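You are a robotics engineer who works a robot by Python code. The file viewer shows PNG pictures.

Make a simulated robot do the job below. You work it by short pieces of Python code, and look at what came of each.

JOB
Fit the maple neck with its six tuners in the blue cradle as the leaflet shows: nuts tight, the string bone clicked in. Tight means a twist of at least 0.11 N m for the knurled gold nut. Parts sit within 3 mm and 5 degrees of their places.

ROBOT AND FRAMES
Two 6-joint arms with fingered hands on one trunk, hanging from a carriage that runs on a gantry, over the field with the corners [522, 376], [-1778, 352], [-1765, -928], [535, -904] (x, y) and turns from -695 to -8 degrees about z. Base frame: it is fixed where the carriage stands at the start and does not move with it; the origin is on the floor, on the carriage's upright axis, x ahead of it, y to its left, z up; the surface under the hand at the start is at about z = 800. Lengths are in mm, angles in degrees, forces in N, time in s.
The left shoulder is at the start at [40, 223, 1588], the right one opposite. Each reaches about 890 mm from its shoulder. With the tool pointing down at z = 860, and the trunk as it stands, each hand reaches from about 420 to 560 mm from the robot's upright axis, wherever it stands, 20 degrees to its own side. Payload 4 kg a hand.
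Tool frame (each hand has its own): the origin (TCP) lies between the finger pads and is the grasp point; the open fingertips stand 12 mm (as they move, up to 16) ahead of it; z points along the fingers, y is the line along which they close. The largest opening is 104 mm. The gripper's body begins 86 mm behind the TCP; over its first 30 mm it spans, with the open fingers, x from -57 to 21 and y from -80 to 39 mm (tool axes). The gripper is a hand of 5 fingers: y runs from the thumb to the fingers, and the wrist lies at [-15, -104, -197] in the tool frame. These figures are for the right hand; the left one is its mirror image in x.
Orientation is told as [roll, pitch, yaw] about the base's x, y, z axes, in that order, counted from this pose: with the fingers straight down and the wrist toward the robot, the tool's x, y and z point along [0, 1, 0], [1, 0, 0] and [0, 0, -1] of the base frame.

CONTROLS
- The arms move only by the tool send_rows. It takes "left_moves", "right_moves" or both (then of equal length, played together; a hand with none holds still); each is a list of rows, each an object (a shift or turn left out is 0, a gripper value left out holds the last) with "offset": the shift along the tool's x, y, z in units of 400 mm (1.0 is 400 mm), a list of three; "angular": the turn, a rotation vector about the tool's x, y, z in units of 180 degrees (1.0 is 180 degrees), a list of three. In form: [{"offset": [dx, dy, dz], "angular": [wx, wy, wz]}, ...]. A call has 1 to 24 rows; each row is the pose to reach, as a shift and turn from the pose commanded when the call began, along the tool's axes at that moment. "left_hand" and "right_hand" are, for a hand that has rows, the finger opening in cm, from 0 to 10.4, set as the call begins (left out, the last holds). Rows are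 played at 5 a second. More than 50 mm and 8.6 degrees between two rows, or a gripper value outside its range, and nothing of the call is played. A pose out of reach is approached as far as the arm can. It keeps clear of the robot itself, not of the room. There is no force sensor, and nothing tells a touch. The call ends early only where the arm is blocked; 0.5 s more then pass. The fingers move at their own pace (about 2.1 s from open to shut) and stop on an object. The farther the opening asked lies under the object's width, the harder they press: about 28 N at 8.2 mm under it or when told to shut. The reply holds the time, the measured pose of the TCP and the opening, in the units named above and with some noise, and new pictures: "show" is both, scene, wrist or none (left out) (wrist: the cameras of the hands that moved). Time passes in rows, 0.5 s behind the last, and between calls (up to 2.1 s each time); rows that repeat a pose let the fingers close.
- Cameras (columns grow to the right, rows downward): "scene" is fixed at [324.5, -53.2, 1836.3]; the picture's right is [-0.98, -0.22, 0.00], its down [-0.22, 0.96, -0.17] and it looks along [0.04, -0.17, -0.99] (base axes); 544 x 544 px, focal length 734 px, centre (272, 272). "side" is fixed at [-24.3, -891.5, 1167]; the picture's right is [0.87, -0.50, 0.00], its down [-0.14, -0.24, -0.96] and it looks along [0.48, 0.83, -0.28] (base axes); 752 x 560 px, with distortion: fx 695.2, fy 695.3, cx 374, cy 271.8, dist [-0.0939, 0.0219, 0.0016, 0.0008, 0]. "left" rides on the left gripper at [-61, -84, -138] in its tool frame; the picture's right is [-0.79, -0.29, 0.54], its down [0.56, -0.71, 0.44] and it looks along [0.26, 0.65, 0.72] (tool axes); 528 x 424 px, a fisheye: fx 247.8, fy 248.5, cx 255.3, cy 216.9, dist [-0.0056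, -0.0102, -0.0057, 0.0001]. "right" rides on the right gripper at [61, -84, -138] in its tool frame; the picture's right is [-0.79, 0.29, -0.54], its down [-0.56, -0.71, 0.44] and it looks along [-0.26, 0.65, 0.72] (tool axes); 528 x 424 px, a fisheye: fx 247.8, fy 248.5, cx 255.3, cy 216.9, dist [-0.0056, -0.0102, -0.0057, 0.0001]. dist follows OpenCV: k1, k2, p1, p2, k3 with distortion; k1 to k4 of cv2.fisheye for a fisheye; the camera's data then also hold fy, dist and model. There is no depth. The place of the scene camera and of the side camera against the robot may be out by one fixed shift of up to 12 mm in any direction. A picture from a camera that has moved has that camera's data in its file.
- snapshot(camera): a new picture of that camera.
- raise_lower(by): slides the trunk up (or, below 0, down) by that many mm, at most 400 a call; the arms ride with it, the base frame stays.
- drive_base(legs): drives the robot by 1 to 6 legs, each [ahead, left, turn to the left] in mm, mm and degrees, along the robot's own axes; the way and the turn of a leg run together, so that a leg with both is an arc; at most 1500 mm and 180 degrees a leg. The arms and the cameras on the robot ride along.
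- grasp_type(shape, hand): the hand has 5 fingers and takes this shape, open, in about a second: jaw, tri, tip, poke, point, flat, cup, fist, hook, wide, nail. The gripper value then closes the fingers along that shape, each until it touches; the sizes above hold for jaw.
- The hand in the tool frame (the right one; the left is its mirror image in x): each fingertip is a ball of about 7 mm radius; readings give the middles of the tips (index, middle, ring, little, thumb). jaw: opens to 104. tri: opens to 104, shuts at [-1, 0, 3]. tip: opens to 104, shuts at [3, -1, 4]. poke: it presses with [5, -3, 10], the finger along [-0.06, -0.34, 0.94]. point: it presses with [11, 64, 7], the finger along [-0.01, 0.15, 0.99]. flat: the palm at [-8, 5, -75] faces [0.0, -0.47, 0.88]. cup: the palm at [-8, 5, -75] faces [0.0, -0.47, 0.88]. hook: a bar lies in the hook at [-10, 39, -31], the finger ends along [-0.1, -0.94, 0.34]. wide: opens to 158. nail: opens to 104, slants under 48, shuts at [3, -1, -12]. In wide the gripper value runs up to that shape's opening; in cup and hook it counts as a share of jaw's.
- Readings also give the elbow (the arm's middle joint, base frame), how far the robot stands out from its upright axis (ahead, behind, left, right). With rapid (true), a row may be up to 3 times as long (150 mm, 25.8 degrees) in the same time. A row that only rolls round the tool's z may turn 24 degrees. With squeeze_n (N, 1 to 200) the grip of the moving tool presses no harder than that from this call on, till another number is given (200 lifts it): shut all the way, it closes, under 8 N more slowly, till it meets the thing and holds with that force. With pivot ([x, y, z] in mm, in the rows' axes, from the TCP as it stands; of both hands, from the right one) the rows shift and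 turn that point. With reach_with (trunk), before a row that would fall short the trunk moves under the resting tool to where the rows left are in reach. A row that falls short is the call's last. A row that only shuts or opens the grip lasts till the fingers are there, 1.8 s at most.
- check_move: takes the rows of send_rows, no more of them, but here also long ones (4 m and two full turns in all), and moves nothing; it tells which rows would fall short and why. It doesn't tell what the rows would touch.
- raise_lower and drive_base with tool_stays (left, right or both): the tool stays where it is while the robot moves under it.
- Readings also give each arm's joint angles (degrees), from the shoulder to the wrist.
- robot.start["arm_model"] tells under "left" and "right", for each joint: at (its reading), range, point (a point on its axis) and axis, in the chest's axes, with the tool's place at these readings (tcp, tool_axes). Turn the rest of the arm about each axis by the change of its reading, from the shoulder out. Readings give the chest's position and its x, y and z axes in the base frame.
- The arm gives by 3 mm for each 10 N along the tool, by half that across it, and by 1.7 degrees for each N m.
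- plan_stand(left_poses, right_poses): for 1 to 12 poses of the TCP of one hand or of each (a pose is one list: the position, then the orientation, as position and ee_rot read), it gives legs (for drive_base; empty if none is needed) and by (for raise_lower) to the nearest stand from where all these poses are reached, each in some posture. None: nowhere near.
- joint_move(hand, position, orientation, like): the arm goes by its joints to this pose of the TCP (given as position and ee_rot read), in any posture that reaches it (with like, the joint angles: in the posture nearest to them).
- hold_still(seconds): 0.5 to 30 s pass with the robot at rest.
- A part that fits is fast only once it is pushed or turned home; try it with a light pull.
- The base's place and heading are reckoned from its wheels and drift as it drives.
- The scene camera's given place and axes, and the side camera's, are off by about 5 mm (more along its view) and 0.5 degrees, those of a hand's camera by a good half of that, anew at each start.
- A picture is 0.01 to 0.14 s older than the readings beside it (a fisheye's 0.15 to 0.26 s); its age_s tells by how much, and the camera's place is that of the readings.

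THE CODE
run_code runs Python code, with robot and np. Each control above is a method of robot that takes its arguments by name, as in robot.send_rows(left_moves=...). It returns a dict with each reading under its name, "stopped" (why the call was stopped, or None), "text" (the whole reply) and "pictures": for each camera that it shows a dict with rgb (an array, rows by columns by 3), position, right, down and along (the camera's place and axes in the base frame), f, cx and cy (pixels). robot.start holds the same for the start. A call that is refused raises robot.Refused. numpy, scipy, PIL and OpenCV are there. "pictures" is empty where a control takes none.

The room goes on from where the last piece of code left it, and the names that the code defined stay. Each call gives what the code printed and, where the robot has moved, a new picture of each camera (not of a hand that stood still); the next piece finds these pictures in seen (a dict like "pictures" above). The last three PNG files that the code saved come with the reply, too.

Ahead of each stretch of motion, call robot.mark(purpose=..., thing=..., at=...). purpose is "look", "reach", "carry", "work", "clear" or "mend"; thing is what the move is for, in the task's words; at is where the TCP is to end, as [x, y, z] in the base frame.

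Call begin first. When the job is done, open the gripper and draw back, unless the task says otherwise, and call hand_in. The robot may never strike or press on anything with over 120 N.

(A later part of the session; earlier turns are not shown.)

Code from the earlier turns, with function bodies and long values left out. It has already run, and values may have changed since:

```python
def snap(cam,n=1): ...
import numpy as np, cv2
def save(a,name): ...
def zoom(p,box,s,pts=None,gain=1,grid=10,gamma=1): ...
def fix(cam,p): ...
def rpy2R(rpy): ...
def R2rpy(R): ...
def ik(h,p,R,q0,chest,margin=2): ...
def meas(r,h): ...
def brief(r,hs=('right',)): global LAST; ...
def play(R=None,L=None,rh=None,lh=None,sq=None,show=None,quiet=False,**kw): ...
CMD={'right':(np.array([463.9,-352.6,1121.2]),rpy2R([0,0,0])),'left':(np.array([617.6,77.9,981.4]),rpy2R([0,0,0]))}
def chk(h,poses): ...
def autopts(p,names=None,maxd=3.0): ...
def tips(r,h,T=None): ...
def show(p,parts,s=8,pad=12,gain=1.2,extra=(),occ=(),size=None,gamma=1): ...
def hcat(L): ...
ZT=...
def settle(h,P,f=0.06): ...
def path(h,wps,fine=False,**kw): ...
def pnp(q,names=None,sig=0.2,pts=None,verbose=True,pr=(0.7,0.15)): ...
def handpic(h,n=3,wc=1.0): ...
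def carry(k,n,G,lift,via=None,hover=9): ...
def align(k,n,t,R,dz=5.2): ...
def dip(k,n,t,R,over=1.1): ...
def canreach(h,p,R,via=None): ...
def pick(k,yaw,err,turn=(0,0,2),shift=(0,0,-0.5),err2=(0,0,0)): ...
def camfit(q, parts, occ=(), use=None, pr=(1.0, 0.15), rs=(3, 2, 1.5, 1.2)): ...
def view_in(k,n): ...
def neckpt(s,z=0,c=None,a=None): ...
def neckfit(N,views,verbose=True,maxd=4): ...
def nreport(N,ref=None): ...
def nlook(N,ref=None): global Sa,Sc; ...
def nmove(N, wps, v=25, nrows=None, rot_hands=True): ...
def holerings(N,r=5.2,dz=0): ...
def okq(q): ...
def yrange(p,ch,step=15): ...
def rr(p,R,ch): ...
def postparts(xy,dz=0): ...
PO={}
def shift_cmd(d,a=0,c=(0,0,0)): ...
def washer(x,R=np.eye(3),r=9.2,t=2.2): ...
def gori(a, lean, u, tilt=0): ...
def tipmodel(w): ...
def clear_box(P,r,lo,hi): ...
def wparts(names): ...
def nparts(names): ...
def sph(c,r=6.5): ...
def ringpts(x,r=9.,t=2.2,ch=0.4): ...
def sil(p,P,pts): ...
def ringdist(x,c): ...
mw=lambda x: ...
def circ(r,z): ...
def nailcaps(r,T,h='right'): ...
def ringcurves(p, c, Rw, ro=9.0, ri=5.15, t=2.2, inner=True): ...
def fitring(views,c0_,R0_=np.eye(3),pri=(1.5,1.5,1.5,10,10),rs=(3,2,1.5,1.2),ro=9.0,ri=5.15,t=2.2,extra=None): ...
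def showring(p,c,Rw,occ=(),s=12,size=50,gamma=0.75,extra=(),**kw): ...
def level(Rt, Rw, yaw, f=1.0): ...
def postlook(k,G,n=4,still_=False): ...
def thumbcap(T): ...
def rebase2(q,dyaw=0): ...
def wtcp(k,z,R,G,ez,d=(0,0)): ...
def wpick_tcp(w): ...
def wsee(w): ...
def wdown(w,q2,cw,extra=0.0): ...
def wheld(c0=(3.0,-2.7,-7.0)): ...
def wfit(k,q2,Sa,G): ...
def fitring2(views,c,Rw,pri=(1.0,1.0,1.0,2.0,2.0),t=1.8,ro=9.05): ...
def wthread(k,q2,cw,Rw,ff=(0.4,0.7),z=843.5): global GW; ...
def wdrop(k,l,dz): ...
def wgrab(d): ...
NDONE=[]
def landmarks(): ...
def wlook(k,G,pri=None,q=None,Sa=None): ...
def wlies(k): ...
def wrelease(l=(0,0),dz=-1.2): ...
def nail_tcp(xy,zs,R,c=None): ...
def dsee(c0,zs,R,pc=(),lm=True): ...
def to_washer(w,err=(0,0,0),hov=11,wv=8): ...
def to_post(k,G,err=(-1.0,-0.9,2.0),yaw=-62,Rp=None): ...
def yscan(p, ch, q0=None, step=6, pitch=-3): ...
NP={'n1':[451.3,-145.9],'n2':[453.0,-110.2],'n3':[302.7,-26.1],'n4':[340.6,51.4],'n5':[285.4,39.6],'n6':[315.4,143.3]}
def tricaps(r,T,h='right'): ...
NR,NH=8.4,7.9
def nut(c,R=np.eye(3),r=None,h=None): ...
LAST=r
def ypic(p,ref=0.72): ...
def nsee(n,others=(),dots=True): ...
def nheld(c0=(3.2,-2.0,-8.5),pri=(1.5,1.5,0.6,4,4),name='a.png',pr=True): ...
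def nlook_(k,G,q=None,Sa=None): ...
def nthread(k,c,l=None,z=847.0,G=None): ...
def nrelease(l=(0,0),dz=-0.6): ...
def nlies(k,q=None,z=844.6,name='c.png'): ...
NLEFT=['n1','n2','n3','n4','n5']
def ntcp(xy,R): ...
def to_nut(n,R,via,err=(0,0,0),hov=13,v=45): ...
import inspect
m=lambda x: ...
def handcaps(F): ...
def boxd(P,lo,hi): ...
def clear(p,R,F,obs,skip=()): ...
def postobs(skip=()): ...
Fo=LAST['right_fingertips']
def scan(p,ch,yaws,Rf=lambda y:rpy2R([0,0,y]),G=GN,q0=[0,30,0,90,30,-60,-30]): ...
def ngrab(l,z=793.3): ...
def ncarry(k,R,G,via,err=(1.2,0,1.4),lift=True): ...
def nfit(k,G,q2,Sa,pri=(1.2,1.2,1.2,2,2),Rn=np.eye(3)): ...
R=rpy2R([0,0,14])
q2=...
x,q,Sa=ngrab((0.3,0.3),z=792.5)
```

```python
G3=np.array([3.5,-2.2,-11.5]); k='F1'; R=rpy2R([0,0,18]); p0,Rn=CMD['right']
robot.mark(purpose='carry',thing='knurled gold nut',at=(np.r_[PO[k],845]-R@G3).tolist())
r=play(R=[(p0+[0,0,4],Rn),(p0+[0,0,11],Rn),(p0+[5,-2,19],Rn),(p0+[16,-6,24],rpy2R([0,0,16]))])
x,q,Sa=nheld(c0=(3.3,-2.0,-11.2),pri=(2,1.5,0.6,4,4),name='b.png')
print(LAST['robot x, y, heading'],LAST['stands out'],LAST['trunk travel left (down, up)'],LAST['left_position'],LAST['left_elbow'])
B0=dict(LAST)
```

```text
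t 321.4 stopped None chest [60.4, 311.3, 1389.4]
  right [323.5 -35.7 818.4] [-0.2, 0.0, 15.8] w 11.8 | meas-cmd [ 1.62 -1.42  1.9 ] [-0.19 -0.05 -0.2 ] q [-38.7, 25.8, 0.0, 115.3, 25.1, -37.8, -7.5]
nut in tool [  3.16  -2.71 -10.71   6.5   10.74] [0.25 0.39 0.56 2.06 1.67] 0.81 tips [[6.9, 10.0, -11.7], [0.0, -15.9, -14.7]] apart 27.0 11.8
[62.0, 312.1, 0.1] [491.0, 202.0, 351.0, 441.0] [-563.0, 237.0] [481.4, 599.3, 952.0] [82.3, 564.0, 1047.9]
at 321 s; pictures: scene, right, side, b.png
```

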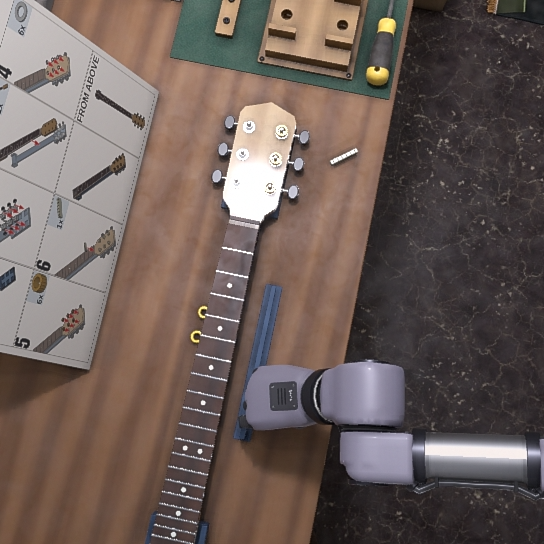

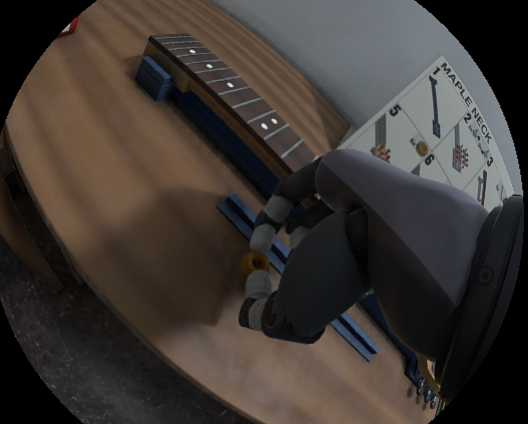

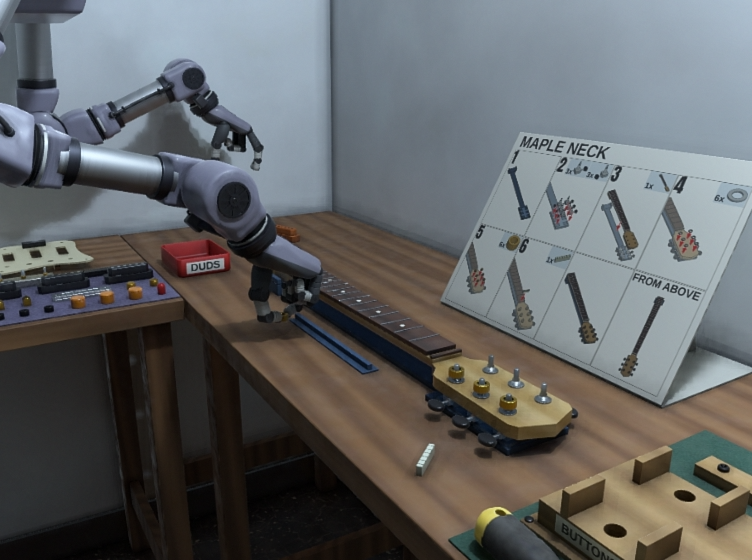

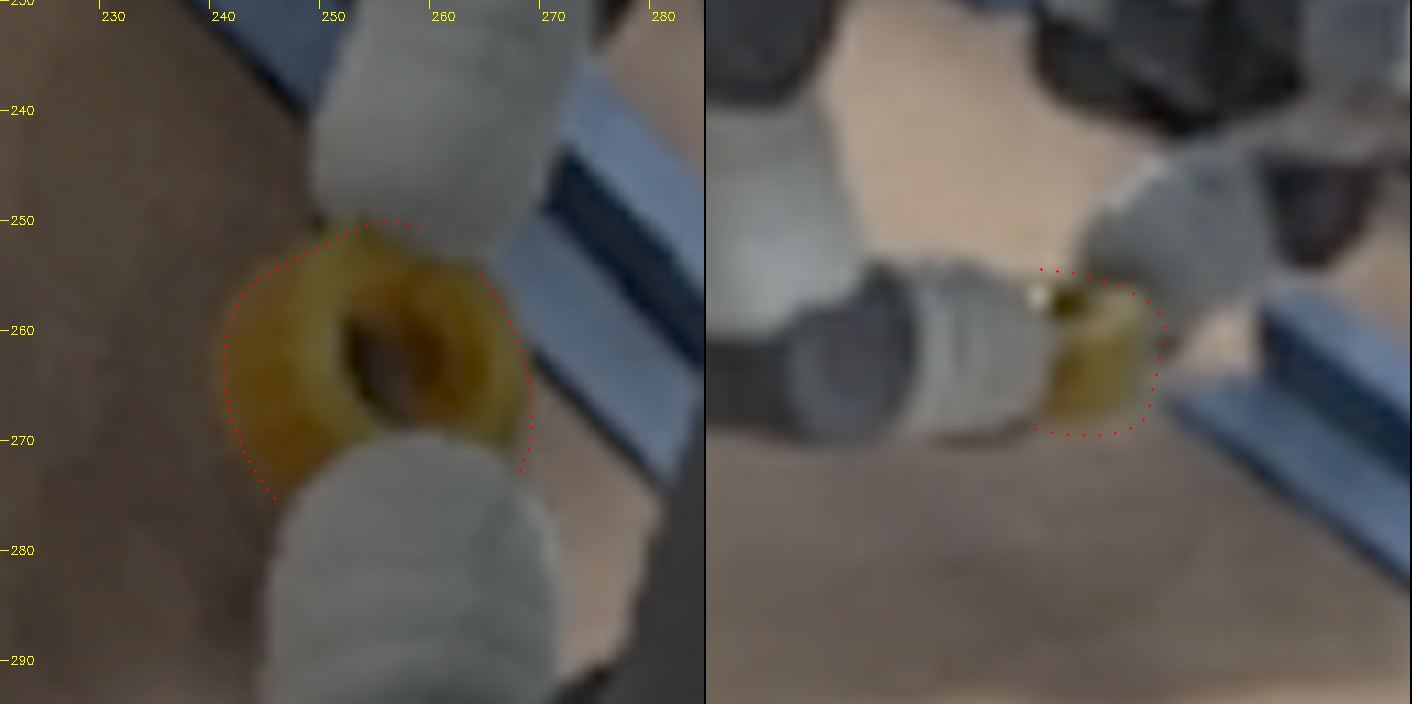

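```python
r=robot.raise_lower(by=58); LAST=r; print(r['stopped'],r['chest position'],r['right_position'],r['right_fingertips'][0],r['right_fingertips'][4])
B1=dict(r)
r=robot.drive_base(legs=[[0,-211,0]]); LAST=r; print(r['stopped'],r['clock'],r['chest position'],r['robot x, y, heading'],r['right_position'],r['right_ee_rot'],r['right_fingertips'][0],r['right_fingertips'][4])
print(r['chest axes'],B0['chest axes'],B0['chest position'])
```

```text
None [60.1, 311.2, 1447.3] [324.6, -35.0, 875.4] [6.9, 10.0, -11.7] [0.0, -15.9, -14.7]
None 324.7 [60.6, 96.5, 1447.8] [62.7, 98.3, 0.1] [326.6, -248.1, 875.4] [-0.2, 0.0, 16.0] [6.9, 10.0, -11.7] [-0.2, -15.8, -13.2]
[[1.0, 0.0016, 0.0], [-0.0016, 1.0, 0.0001], [0.0, -0.0001, 1.0]] [[1.0, -0.0016, 0.0], [0.0016, 1.0, 0.0001], [0.0, -0.0001, 1.0]] [60.4, 311.3, 1389.4]
at 325 s; pictures: scene, right, left, side
```

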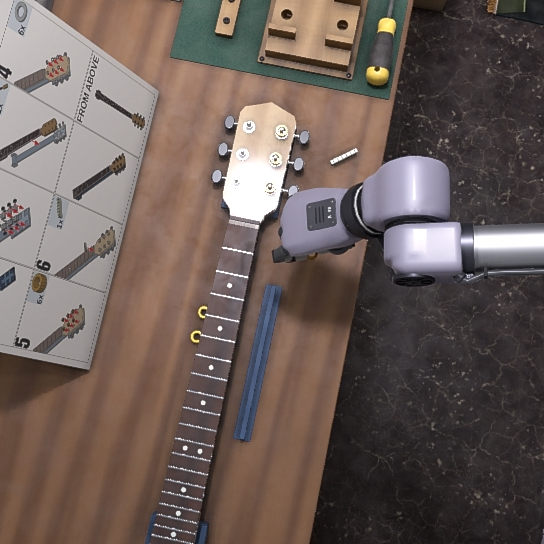

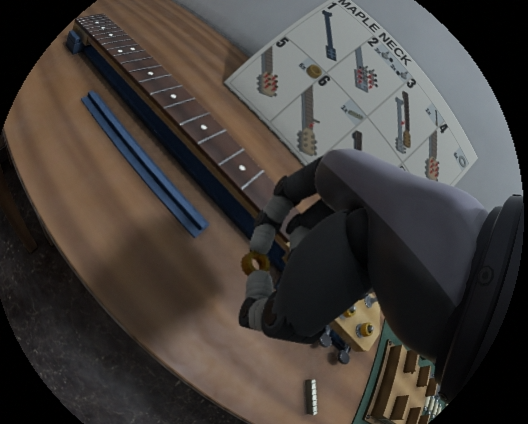

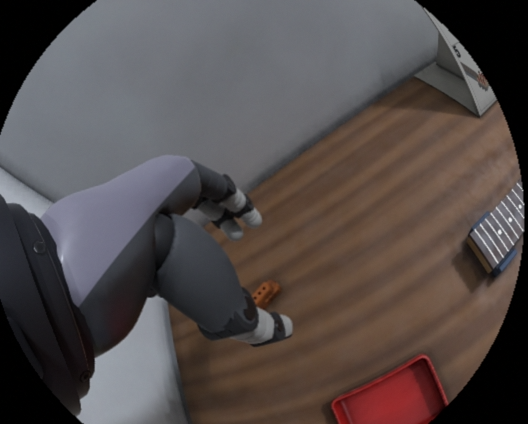

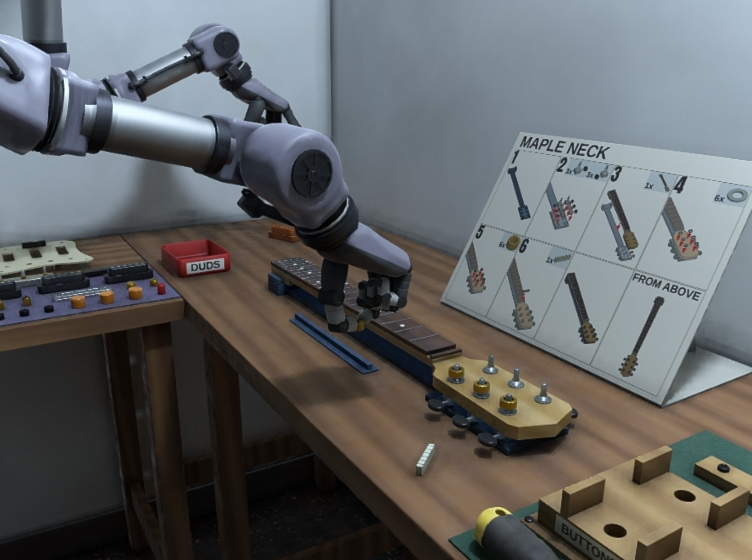

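```python
shift_cmd([0.2,-214.8,58.3],0.18,c=(60.4,311.3,0)); CH=np.array([60.6,96.5,1447.7]); print(CMD['right'][0],R2rpy(CMD['right'][1]))
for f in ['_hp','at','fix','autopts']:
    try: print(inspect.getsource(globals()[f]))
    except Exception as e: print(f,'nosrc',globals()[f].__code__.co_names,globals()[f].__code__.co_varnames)
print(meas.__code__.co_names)
q=handpic('right',6); print(q['T'][0],R2rpy(q['T'][1]))
o=autopts(q,['d'],maxd=8); print(o)
q2=pnp(q,pts=o,pr=(5,0.3))
q3=camfit(q2,landmarks(),nailcaps(LAST,q2['T'])+thumbcap(q2['T']),pr=(1,0.15),rs=(3,2,1.5,1.2))
save(show(q2,landmarks(),s=3,occ=nailcaps(LAST,q2['T'])+thumbcap(q2['T']),gamma=0.8),'b.png')
```

```text
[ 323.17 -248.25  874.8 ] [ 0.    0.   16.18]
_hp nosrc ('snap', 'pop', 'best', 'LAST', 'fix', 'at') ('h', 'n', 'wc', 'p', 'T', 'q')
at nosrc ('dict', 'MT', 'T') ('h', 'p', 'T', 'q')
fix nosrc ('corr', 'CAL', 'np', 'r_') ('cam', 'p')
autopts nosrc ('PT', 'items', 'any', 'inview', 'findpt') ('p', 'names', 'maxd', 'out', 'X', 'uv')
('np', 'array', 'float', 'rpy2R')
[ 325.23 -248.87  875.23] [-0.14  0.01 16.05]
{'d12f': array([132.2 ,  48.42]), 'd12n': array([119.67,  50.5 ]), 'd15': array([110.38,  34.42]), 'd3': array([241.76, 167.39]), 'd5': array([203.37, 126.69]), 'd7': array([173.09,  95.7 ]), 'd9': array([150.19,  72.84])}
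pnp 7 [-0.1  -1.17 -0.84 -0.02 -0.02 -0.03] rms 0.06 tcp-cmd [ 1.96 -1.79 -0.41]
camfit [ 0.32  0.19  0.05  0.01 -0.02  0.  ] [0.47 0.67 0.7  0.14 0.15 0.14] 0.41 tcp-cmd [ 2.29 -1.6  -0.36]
at 325 s; pictures: b.png
```

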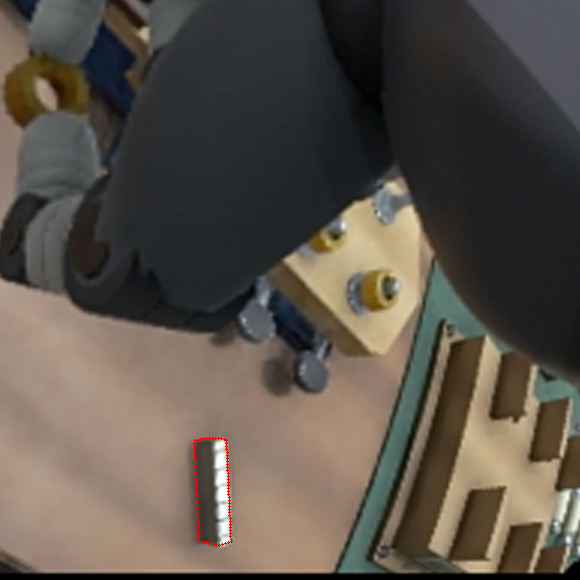

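```python
k='F1'; R=rpy2R([0,0,38]); G3=np.array([3.7,-2.6,-11.8])
print(clear(np.r_[PO[k],845]-R@G3,R,Fo,postobs([k])))
P=ncarry(k,R,G3,[(np.array([385.,-335,872]),rpy2R([0,0,28]),40)],err=(1.6,-1.2,0.6),lift=False)
c=chk('right',P); print(len(P),c)
for p,R_ in P: print(p.round(1),np.round(R2rpy(R_),1))
assert c.startswith('every')
r=play(R=P)
q2,Sa,c,x=nlook_(k,G3); c,x=nfit(k,G3,q2,Sa)
```

```text
{'itip': 19.0, 'imid': 19.2, 'iprox': 29.3, 'ttip': 17.1, 'tprox': 15.0, 'tmeta': 36.3, 'mid': 38.4, 'ring': 59.1, 'lit': 77.2}
10 every row is in reach
[ 334.4 -264.1  874.3] [ 0.   0.  18.3]
[ 357.  -295.7  873.3] [ 0.   0.  22.6]
[ 379.8 -327.7  872.2] [ 0.  0. 27.]
[ 398.5 -352.3  869.8] [ 0.   0.  30.4]
[ 415.1 -373.7  867.1] [ 0.   0.  33.4]
[ 432.2 -395.6  864.4] [ 0.   0.  36.5]
[ 444.5 -411.5  860.2] [ 0.  0. 38.]
[ 449.1 -417.3  853.9] [ 0.  0. 38.]
[ 449.1 -417.4  850.2] [ 0.  0. 38.]
[ 449.1 -417.4  850. ] [ 0.  0. 38.]
t 327.2 stopped None chest [60.6, 96.1, 1447.8]
  right [ 450.3 -419.5  852. ] [-0.1, 0.0, 37.7] w 10.6 | meas-cmd [ 1.17 -2.1   2.  ] [-0.08 -0.06 -0.3 ] q [-2.4, 42.4, 0.0, 70.4, 80.1, -53.8, -67.8]
camfit [ 0.65 -0.91 -0.62  0.27 -0.4  -0.01] [0.06 0.05 0.14 0.08 0.07 0.03] 0.66 tcp-cmd [ 0.86 -2.74  0.24]
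nut in tool [  4.19  -3.56 -11.2    0.55   9.38] [0.2  0.32 0.46 2.15 1.46] 0.74 off [ -1.89  -1.76 861.4 ] apart 27.2
nut in tool [ 3.32 -1.8  -8.39  0.16  2.39] [0.29 0.47 0.7  1.44 1.45] 0.69 off [  0.06  -1.36 858.61]
at 327 s; pictures: scene, right, side, b.png, a.png
```

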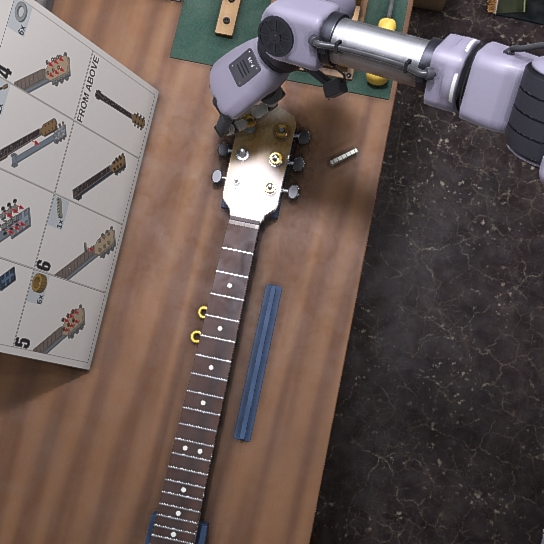

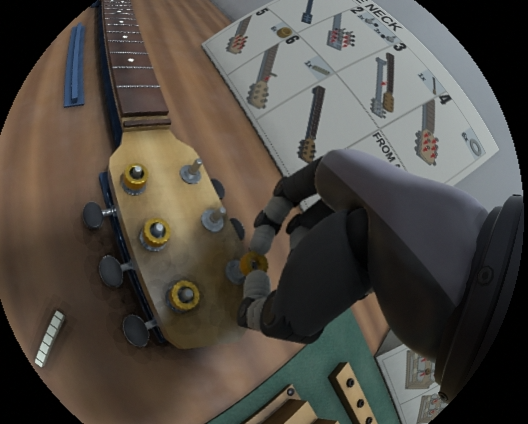

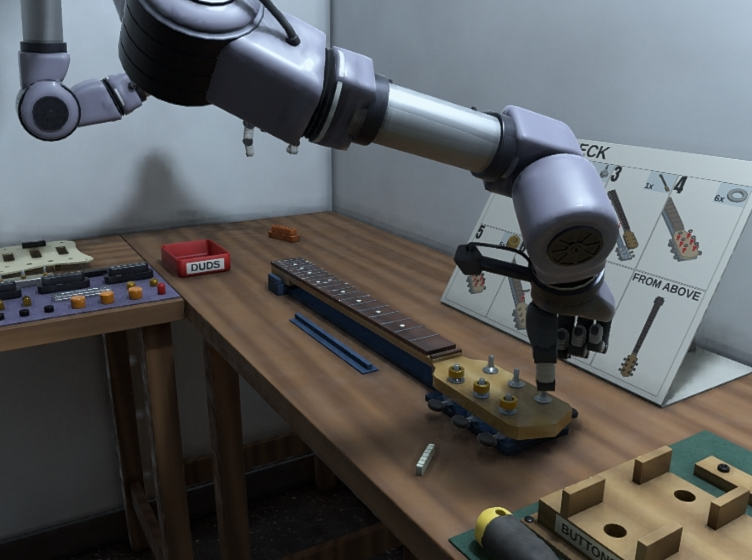

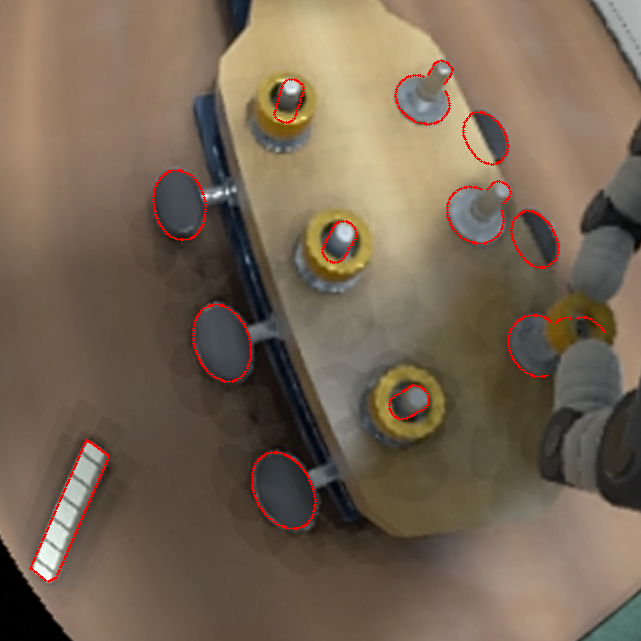

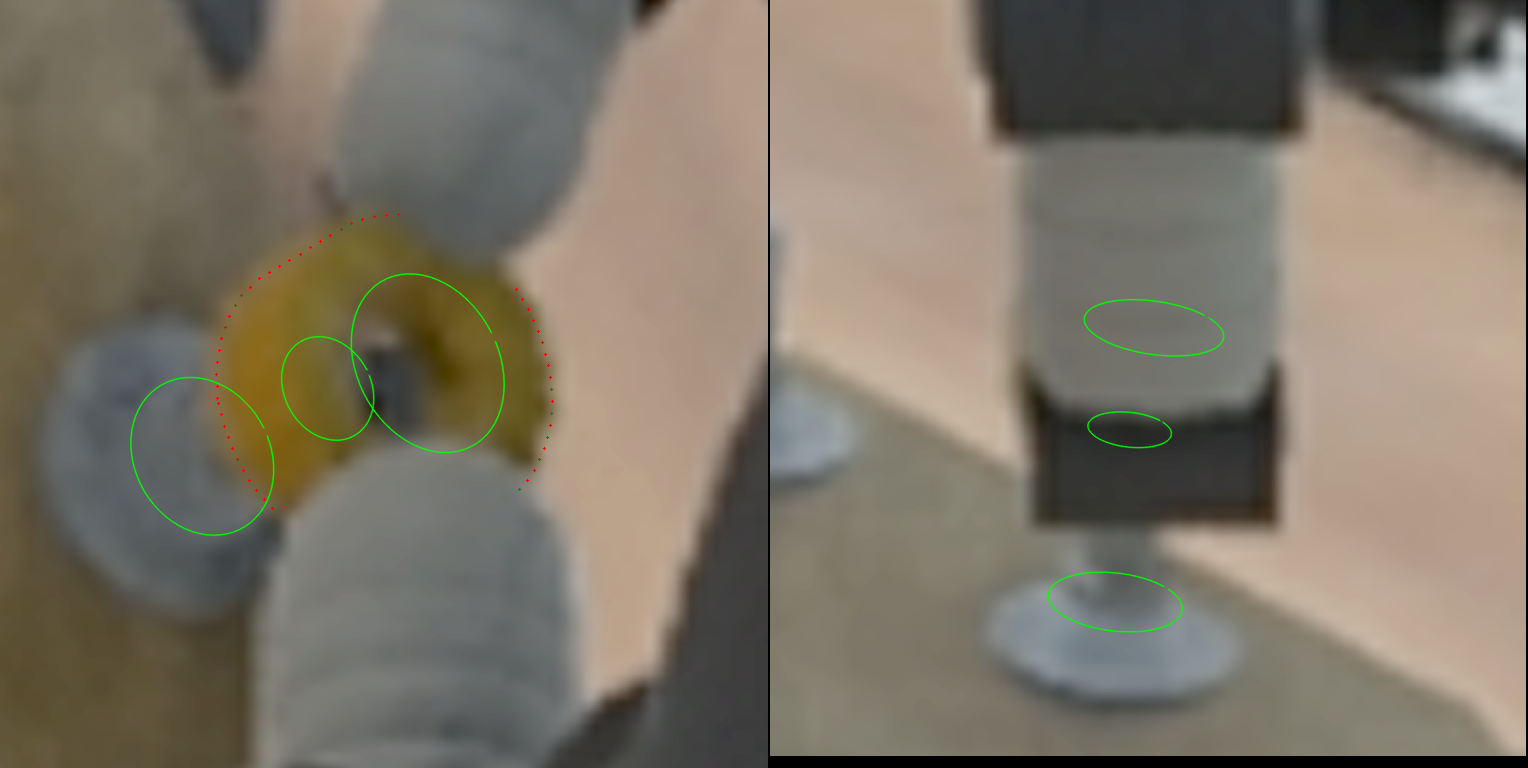

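```python
G3=np.array([4.2,-3.2,-11.1]); c=q2['T'][0]+q2['T'][1]@G3; print(c-np.r_[PO[k],0])
q2,Sa,c,x=nthread(k,c,l=(1.45,1.45),z=846.5,G=G3)
```

```text
[ -1.61  -1.53 861.31]
t 328.2 stopped None chest [60.5, 96.0, 1447.9]
  right [ 451.5 -416.4  838.4] [-0.1, 0.0, 37.8] w 10.7 | meas-cmd [ 0.92 -0.45  3.21] [-0.08 -0.06 -0.2 ] q [0.1, 40.4, 0.0, 66.3, 79.4, -54.1, -70.8]
camfit [ 1.05 -0.99 -0.82  0.22 -0.34  0.  ] [0.05 0.05 0.12 0.08 0.06 0.03] 0.68 tcp-cmd [ 1.68 -1.86  1.02]
nut in tool [  4.73  -4.39 -10.67   4.41   5.93] [0.21 0.32 0.45 2.33 1.85] 0.65 off [ -0.58   0.5  846.84] apart 27.2
at 328 s; pictures: scene, right, side, b.png, a.png
```

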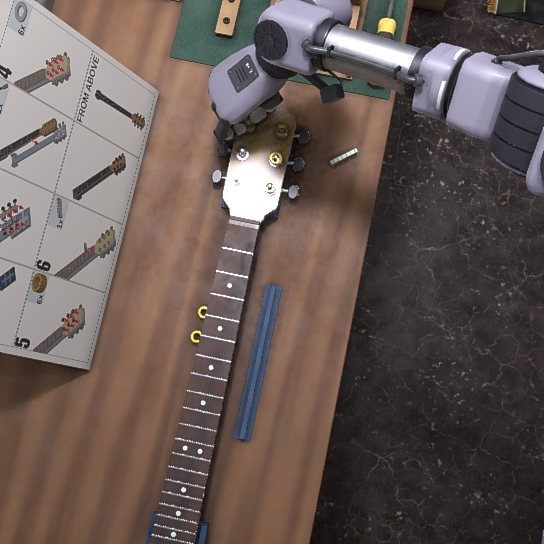

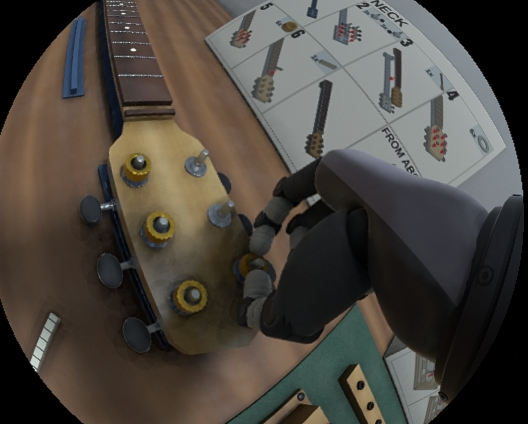

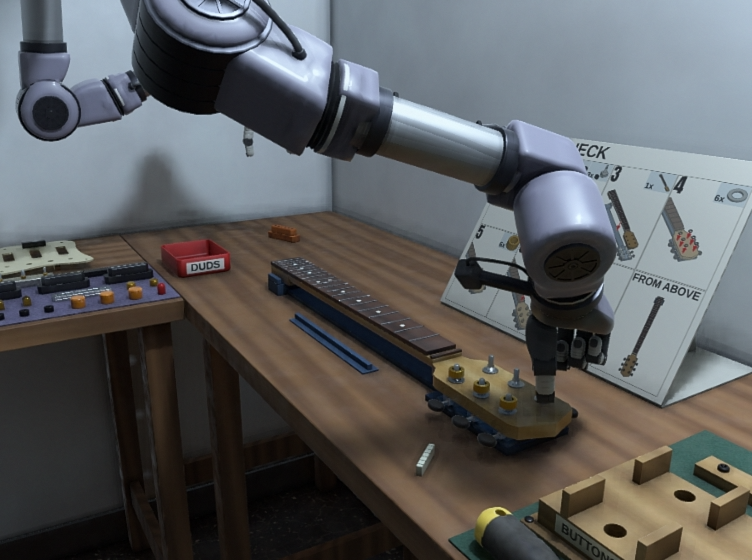

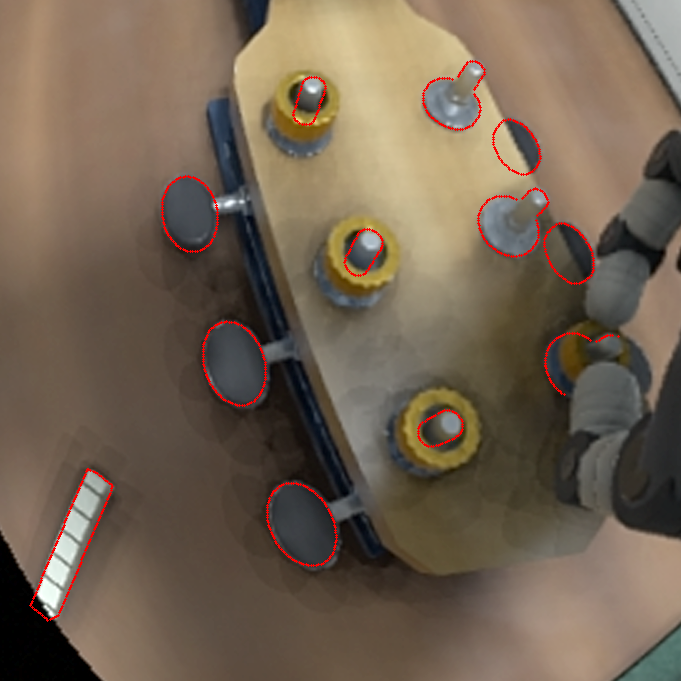

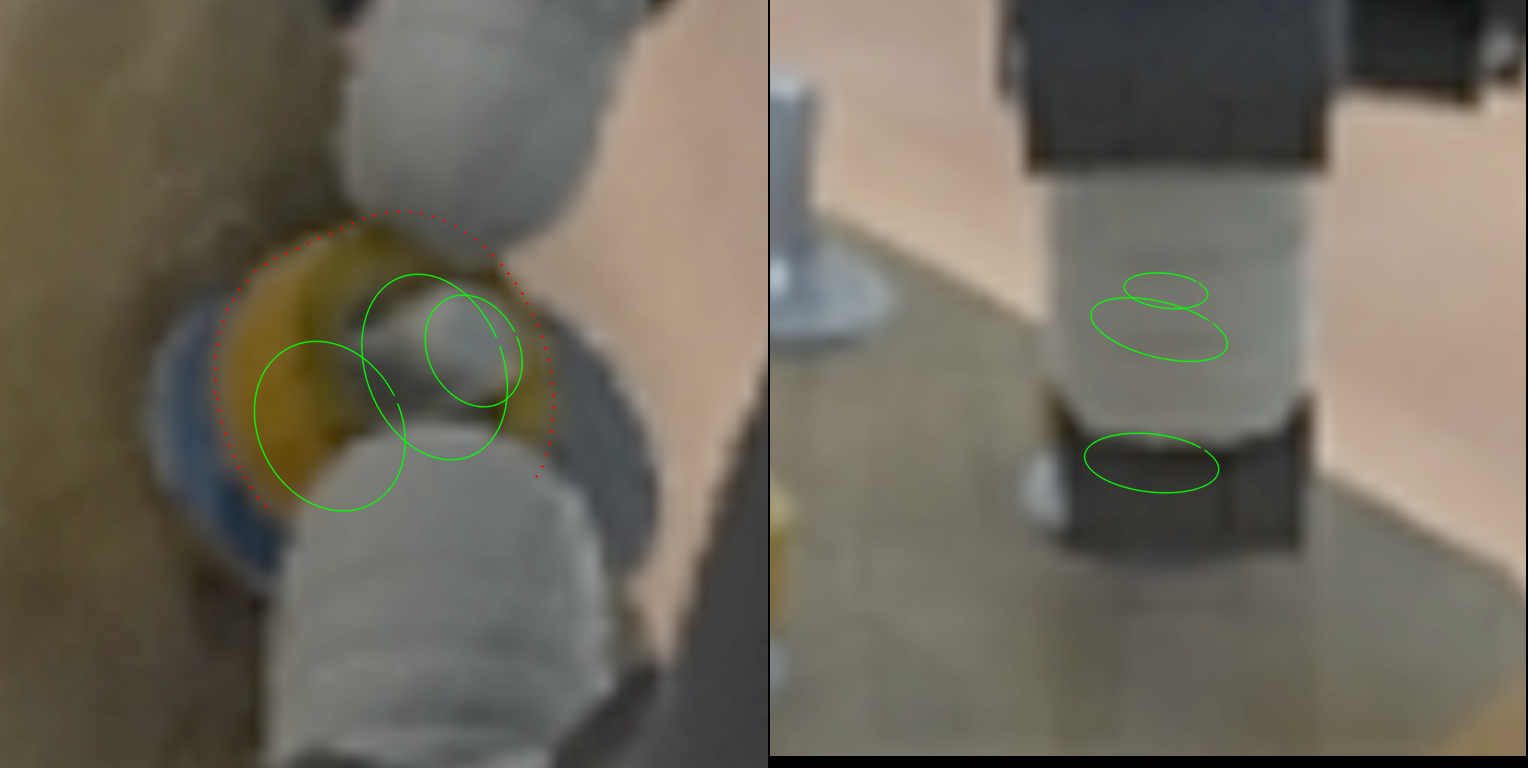

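```python
nrelease(l=(0.2,-0.2),dz=-1.4)
NDONE.append('F1'); NLEFT.remove('n3')
q=handpic('right',5); q2=camfit(q,landmarks(),nailcaps(LAST,q['T'])+thumbcap(q['T']),pr=(2,0.15),rs=(4,3,2,1.5,1.2))
x=nlies('F1',q2); brief(LAST)
# the two nuts beside the neck, from the scene camera
Sc=fix('scene',snap('scene',8))
save(zoom(Sc,(170,295,250,355),12),'a.png')
```

```text
camfit [ 1.07 -0.94 -1.37  0.23 -0.39 -0.01] [0.07 0.06 0.14 0.09 0.07 0.03] 0.66 tcp-cmd [ 1.92 -2.24 -0.4 ]
nut F1 z 845.34 [ 0.95  0.33  0.74 -4.95  2.86] [0.18 0.1  0.24 1.72 1.82] 0.74
t 331.0 stopped None chest [60.6, 96.1, 1447.8]
  right [ 452.5 -417.7  863.6] [-0.1, 0.1, 37.7] w 26.7 | meas-cmd [ 1.72 -1.55  1.81] [-0.14  0.02 -0.3 ] q [-3.7, 43.6, 0.0, 73.6, 79.8, -53.7, -64.9]
at 331 s; pictures: scene, right, side, c.png, a.png
```

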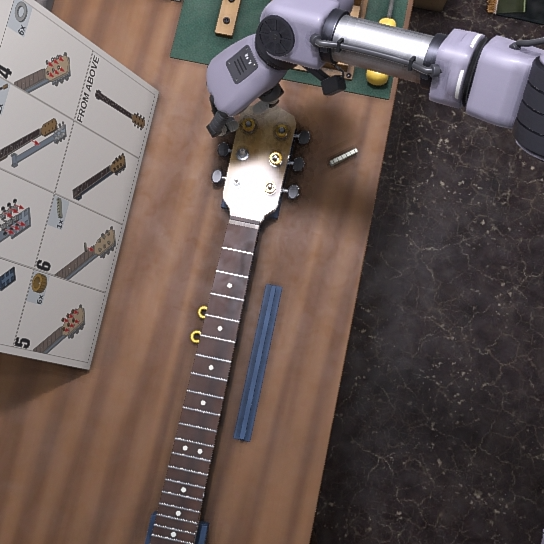

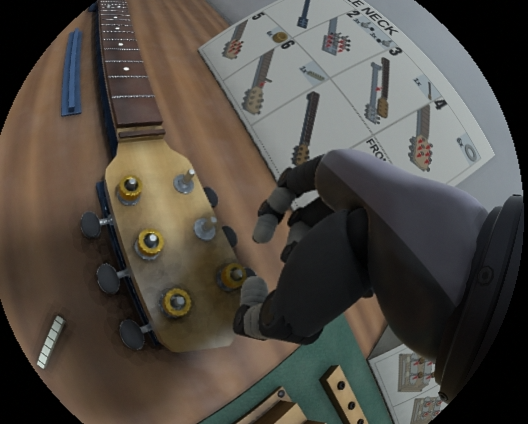

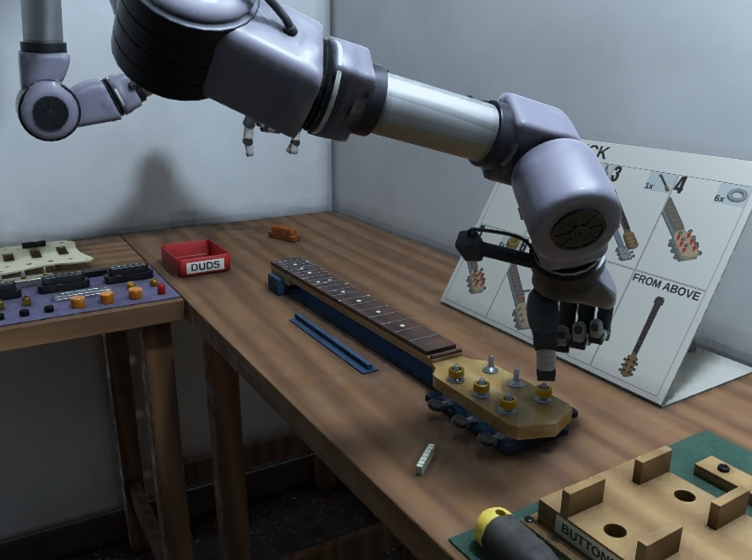

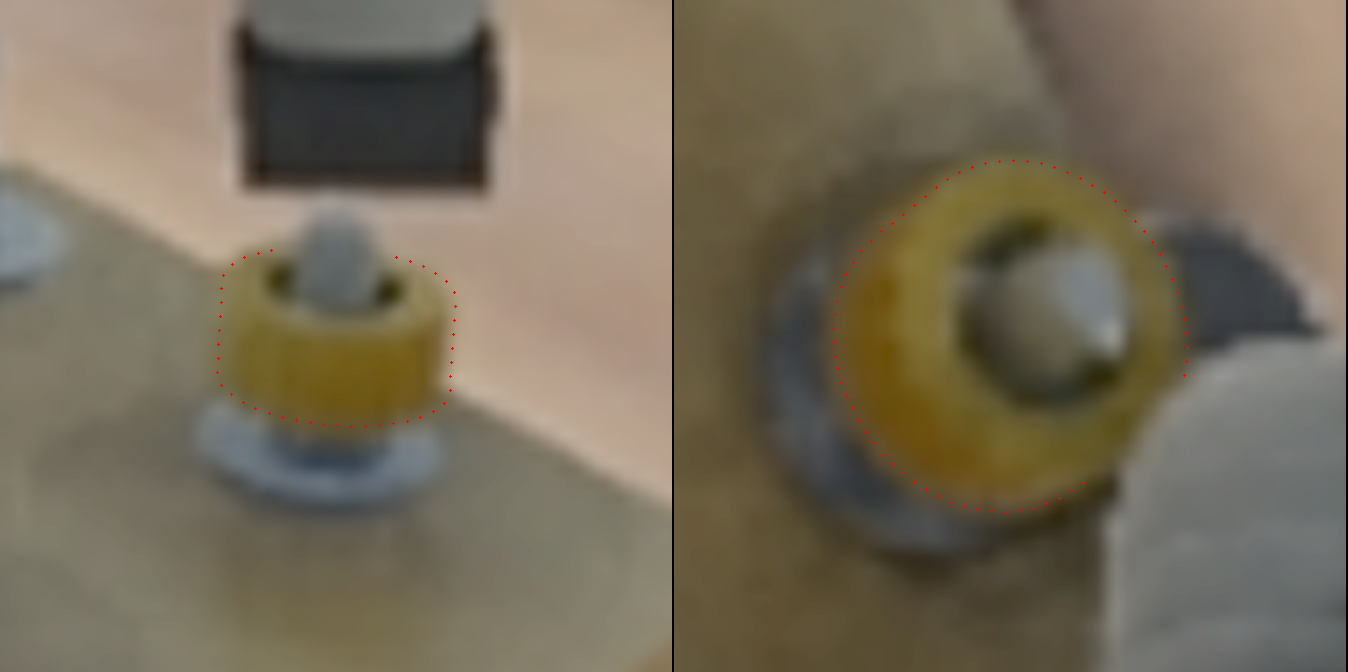

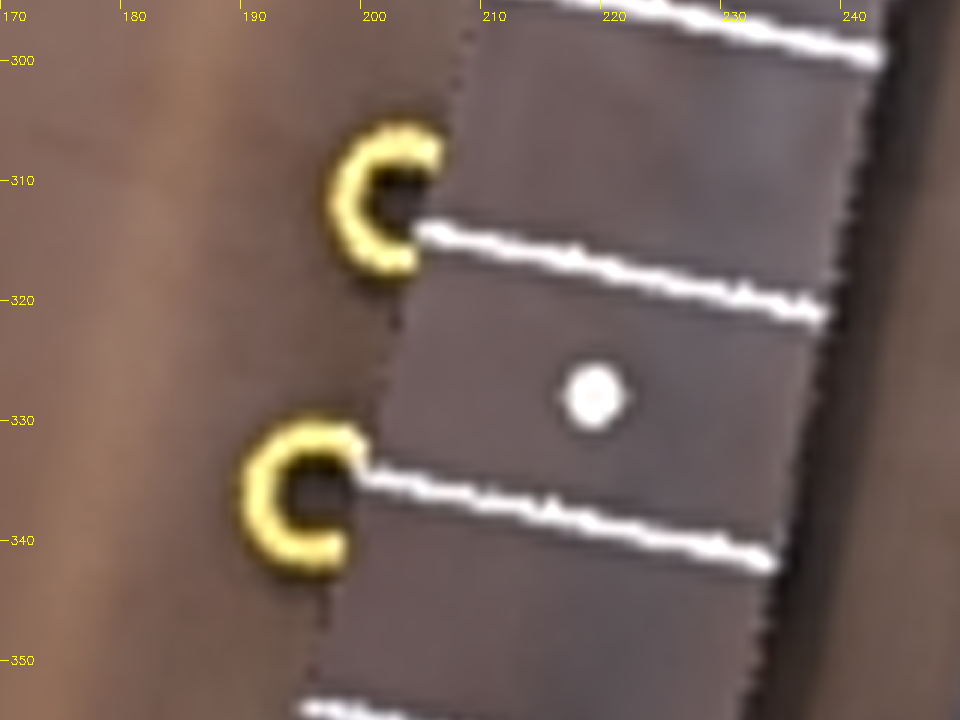

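```python
UW=np.array([11,118,1.]); IT=np.array([11,58,3.])
for a,lean in((100,-15),(104,-15),(100,-12)):
    R=gori(a,lean,UW); p=np.r_[NP['n1'],814.5]-R@IT
    for dp in([0,0,0],[32,0,0],[4,0,30]):
        qq,e=ik('right',p+dp,R,[14,8,0,63,44,-86,-91],CH); print(a,lean,np.round(R2rpy(R),1),(p+dp).round(1),np.round(qq),round(e,1),okq(qq))
    print(' thumb',(p+R@np.array([0,-60,2.])).round(1),'cam',(p+R@np.array([61,-84,-138.])).round(1),'wrist',(p+R@np.array([-15,-104,-197.])).round(1),'little',(p+R@np.array([-58,9,-50.])).round(1))
```

```text
100 -15 [15.   0.9 94.7] [ 467.4 -202.8  815.5] [  27.   12.    0.   43.   43.  -94. -103.] 0.0 True
100 -15 [15.   0.9 94.7] [ 499.4 -202.8  815.5] [  41.   11.    0.   18.   40.  -85. -111.] 5.5 False
100 -15 [15.   0.9 94.7] [ 471.4 -202.8  845.5] [  24.   13.    0.   55.   45. -100.  -97.] 0.0 True
 thumb [ 471.9 -262.6  814.5] cam [ 451.  -286.   965.9] wrist [ 541.  -298.  1003.5] little [ 535.4 -187.6  848.6]
104 -15 [15.   0.9 98.7] [ 471.4 -201.5  815.5] [  30.   11.    0.   38.   40.  -94. -107.] 0.0 True
104 -15 [15.   0.9 98.7] [ 503.4 -201.5  815.5] [  42.   10.    0.   18.   37.  -86. -113.] 10.3 False
104 -15 [15.   0.9 98.7] [ 475.4 -201.5  845.5] [  26.   12.    0.   51.   42. -101. -101.] 0.0 True
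 thumb [ 480.  -260.9  814.5] cam [ 460.8 -285.7  965.9] wrist [ 551.4 -291.4 1003.5] little [ 538.1 -181.6  848.6]
100 -12 [12.   0.6 94.7] [ 467.4 -202.8  815.8] [  24.   13.    0.   50.   45.  -94. -103.] 0.0 True
100 -12 [12.   0.6 94.7] [ 499.4 -202.8  815.8] [  37.   11.    0.   27.   42.  -87. -110.] 0.0 True
100 -12 [12.   0.6 94.7] [ 471.4 -202.8  845.8] [ 21.  14.   0.  60.  46. -99. -97.] 0.0 True
 thumb [ 471.9 -262.6  814.5] cam [ 443.2 -287.4  964.4] wrist [ 531.1 -299.8 1006.5] little [ 533.5 -187.9  852.5]
at 331 s; pictures: none, as the robot has not moved
```

```python
R=gori(100,-14,UW); tgt=np.r_[NP['n1'],814.5]; p=tgt-R@IT; err=np.array([1.5,-1.5,0.3])
robot.mark(purpose='reach',thing='knurled gold nut',at=p.tolist())
p0,R0_=CMD['right']
P=settle('right',path('right',[(p0+[4,12,24],rpy2R([0,0,42]),25),(np.array([478.,-270,888]),gori(88,-9,UW),40),(p-err+[12,0,46],R,25),(p-err+[4.5,0,15],R,12)],v=40,w=8))
c=chk('right',P); print(len(P),c)
for p_,R_ in P: print(p_.round(1),np.round(R2rpy(R_),1),(p_+R_@IT).round(0),(p_+R_@np.array([0,-60,2.])).round(0))
```

```text
14 every row is in reach
[ 452.6 -410.8  872.4] [ 0.   0.  39.8] [ 490. -365.  869.] [ 406. -449.  870.]
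[ 456.5 -394.1  885.8] [ 0.7  0.3 45. ] [ 490. -345.  883.] [ 414. -437.  884.]
[ 461.  -368.4  886.4] [ 2.3  0.7 52.8] [ 487. -315.  883.] [ 425. -416.  885.]
[ 465.4 -342.6  886.8] [ 4.1  1.  60.7] [ 484. -287.  884.] [ 436. -395.  886.]
[ 469.9 -316.8  887.2] [ 5.9  1.  68.5] [ 481. -259.  884.] [ 448. -373.  886.]
[ 474.4 -291.   887.7] [ 7.6  0.7 76.3] [ 477. -232.  885.] [ 460. -349.  886.]
[ 477.7 -266.4  886. ] [ 9.3  0.5 83.1] [ 473. -207.  884.] [ 470. -326.  885.]
[ 478.  -243.1  877.6] [10.9  0.7 87.4] [ 469. -185.  876.] [ 475. -303.  876.]
[ 477.9 -220.   868.6] [12.6  0.8 91.4] [ 465. -162.  867.] [ 479. -280.  867.]
[ 477.3 -202.4  859. ] [13.9  0.8 94.5] [ 461. -145.  858.] [ 482. -262.  858.]
[ 474.6 -201.3  847.5] [14.   0.8 94.7] [ 458. -144.  846.] [ 479. -261.  846.]
[ 471.8 -201.3  835.9] [14.   0.8 94.7] [ 456. -144.  835.] [ 476. -261.  835.]
[ 470.5 -201.3  830.6] [14.   0.8 94.7] [ 454. -144.  829.] [ 475. -261.  829.]
[ 470.4 -201.3  830.3] [14.   0.8 94.7] [ 454. -144.  829.] [ 475. -261.  829.]
at 331 s; pictures: scene, side
```

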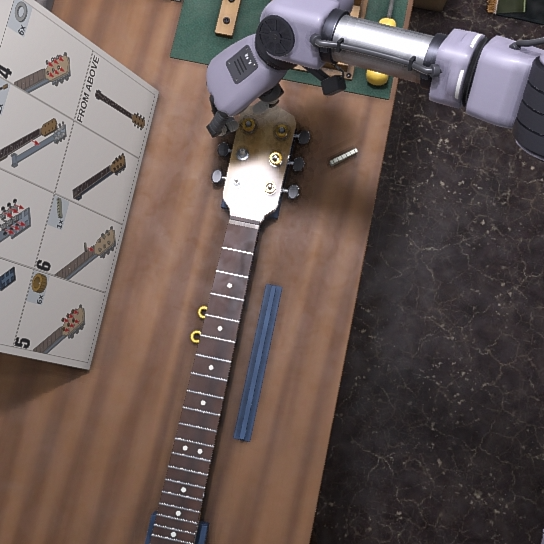

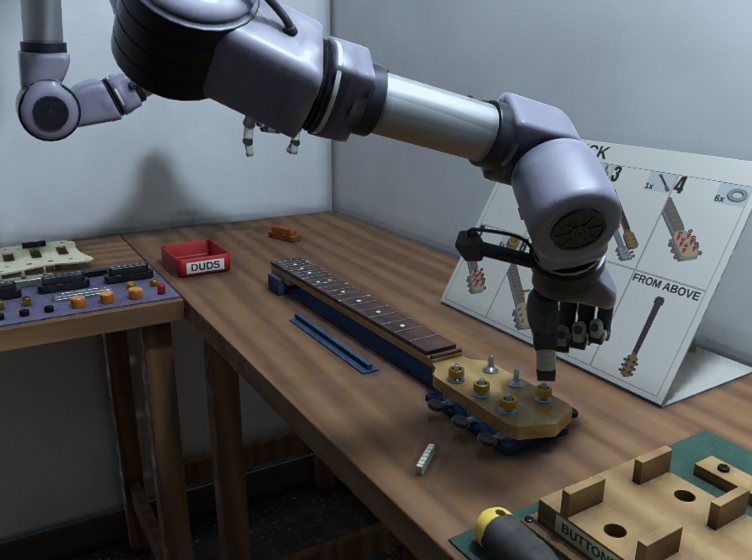

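```python
r=play(R=P,rh=104); F=np.array(r['right_fingertips']); print(F)
q=handpic('right',6); o=autopts(q,['d'],maxd=5); q2=pnp(q,pts=o,pr=(1.5,0.15)); T=q2['T']; tp=tips(LAST,'right',T); print('index',tp[0],'thumb',tp[4])
Sa=fix('side',snap('side',6))
pp=nut(np.r_[NP['n1'],ZT+NH/2])+nut(np.r_[NP['n2'],ZT+NH/2])
save(hcat([show(q2,pp+[sph(tp[0])],s=10,size=76,gamma=0.6),show(Sa,[sph(tp[0])],s=8,size=90,gamma=0.7)]),'a.png')
```

```text
t 334.1 stopped None chest [60.7, 96.0, 1447.8]
  right [ 473.9 -204.8  830.7] [13.8, 1.0, 94.4] w 99.8 | meas-cmd [ 3.47 -3.54  0.42] [-0.17 -0.2  -0.31] q [24.4, 12.6, 0.0, 51.3, 44.2, -97.0, -99.5]
[[ 11.1  57.5   2.8]
 [-10.5  -4.3 -48.4]
 [-26.   -6.2 -55.5]
 [-42.4  -9.7 -62.1]
 [  0.  -59.6   0.9]]
pnp 6 [-0.94 -0.12 -0.34  0.03  0.01 -0.23] rms 0.12 tcp-cmd [ 1.25 -2.52 -0.04]
index [ 456.01 -147.29  829.26] thumb [ 475.88 -263.24  830.32]
at 334 s; pictures: scene, right, side, a.png
```

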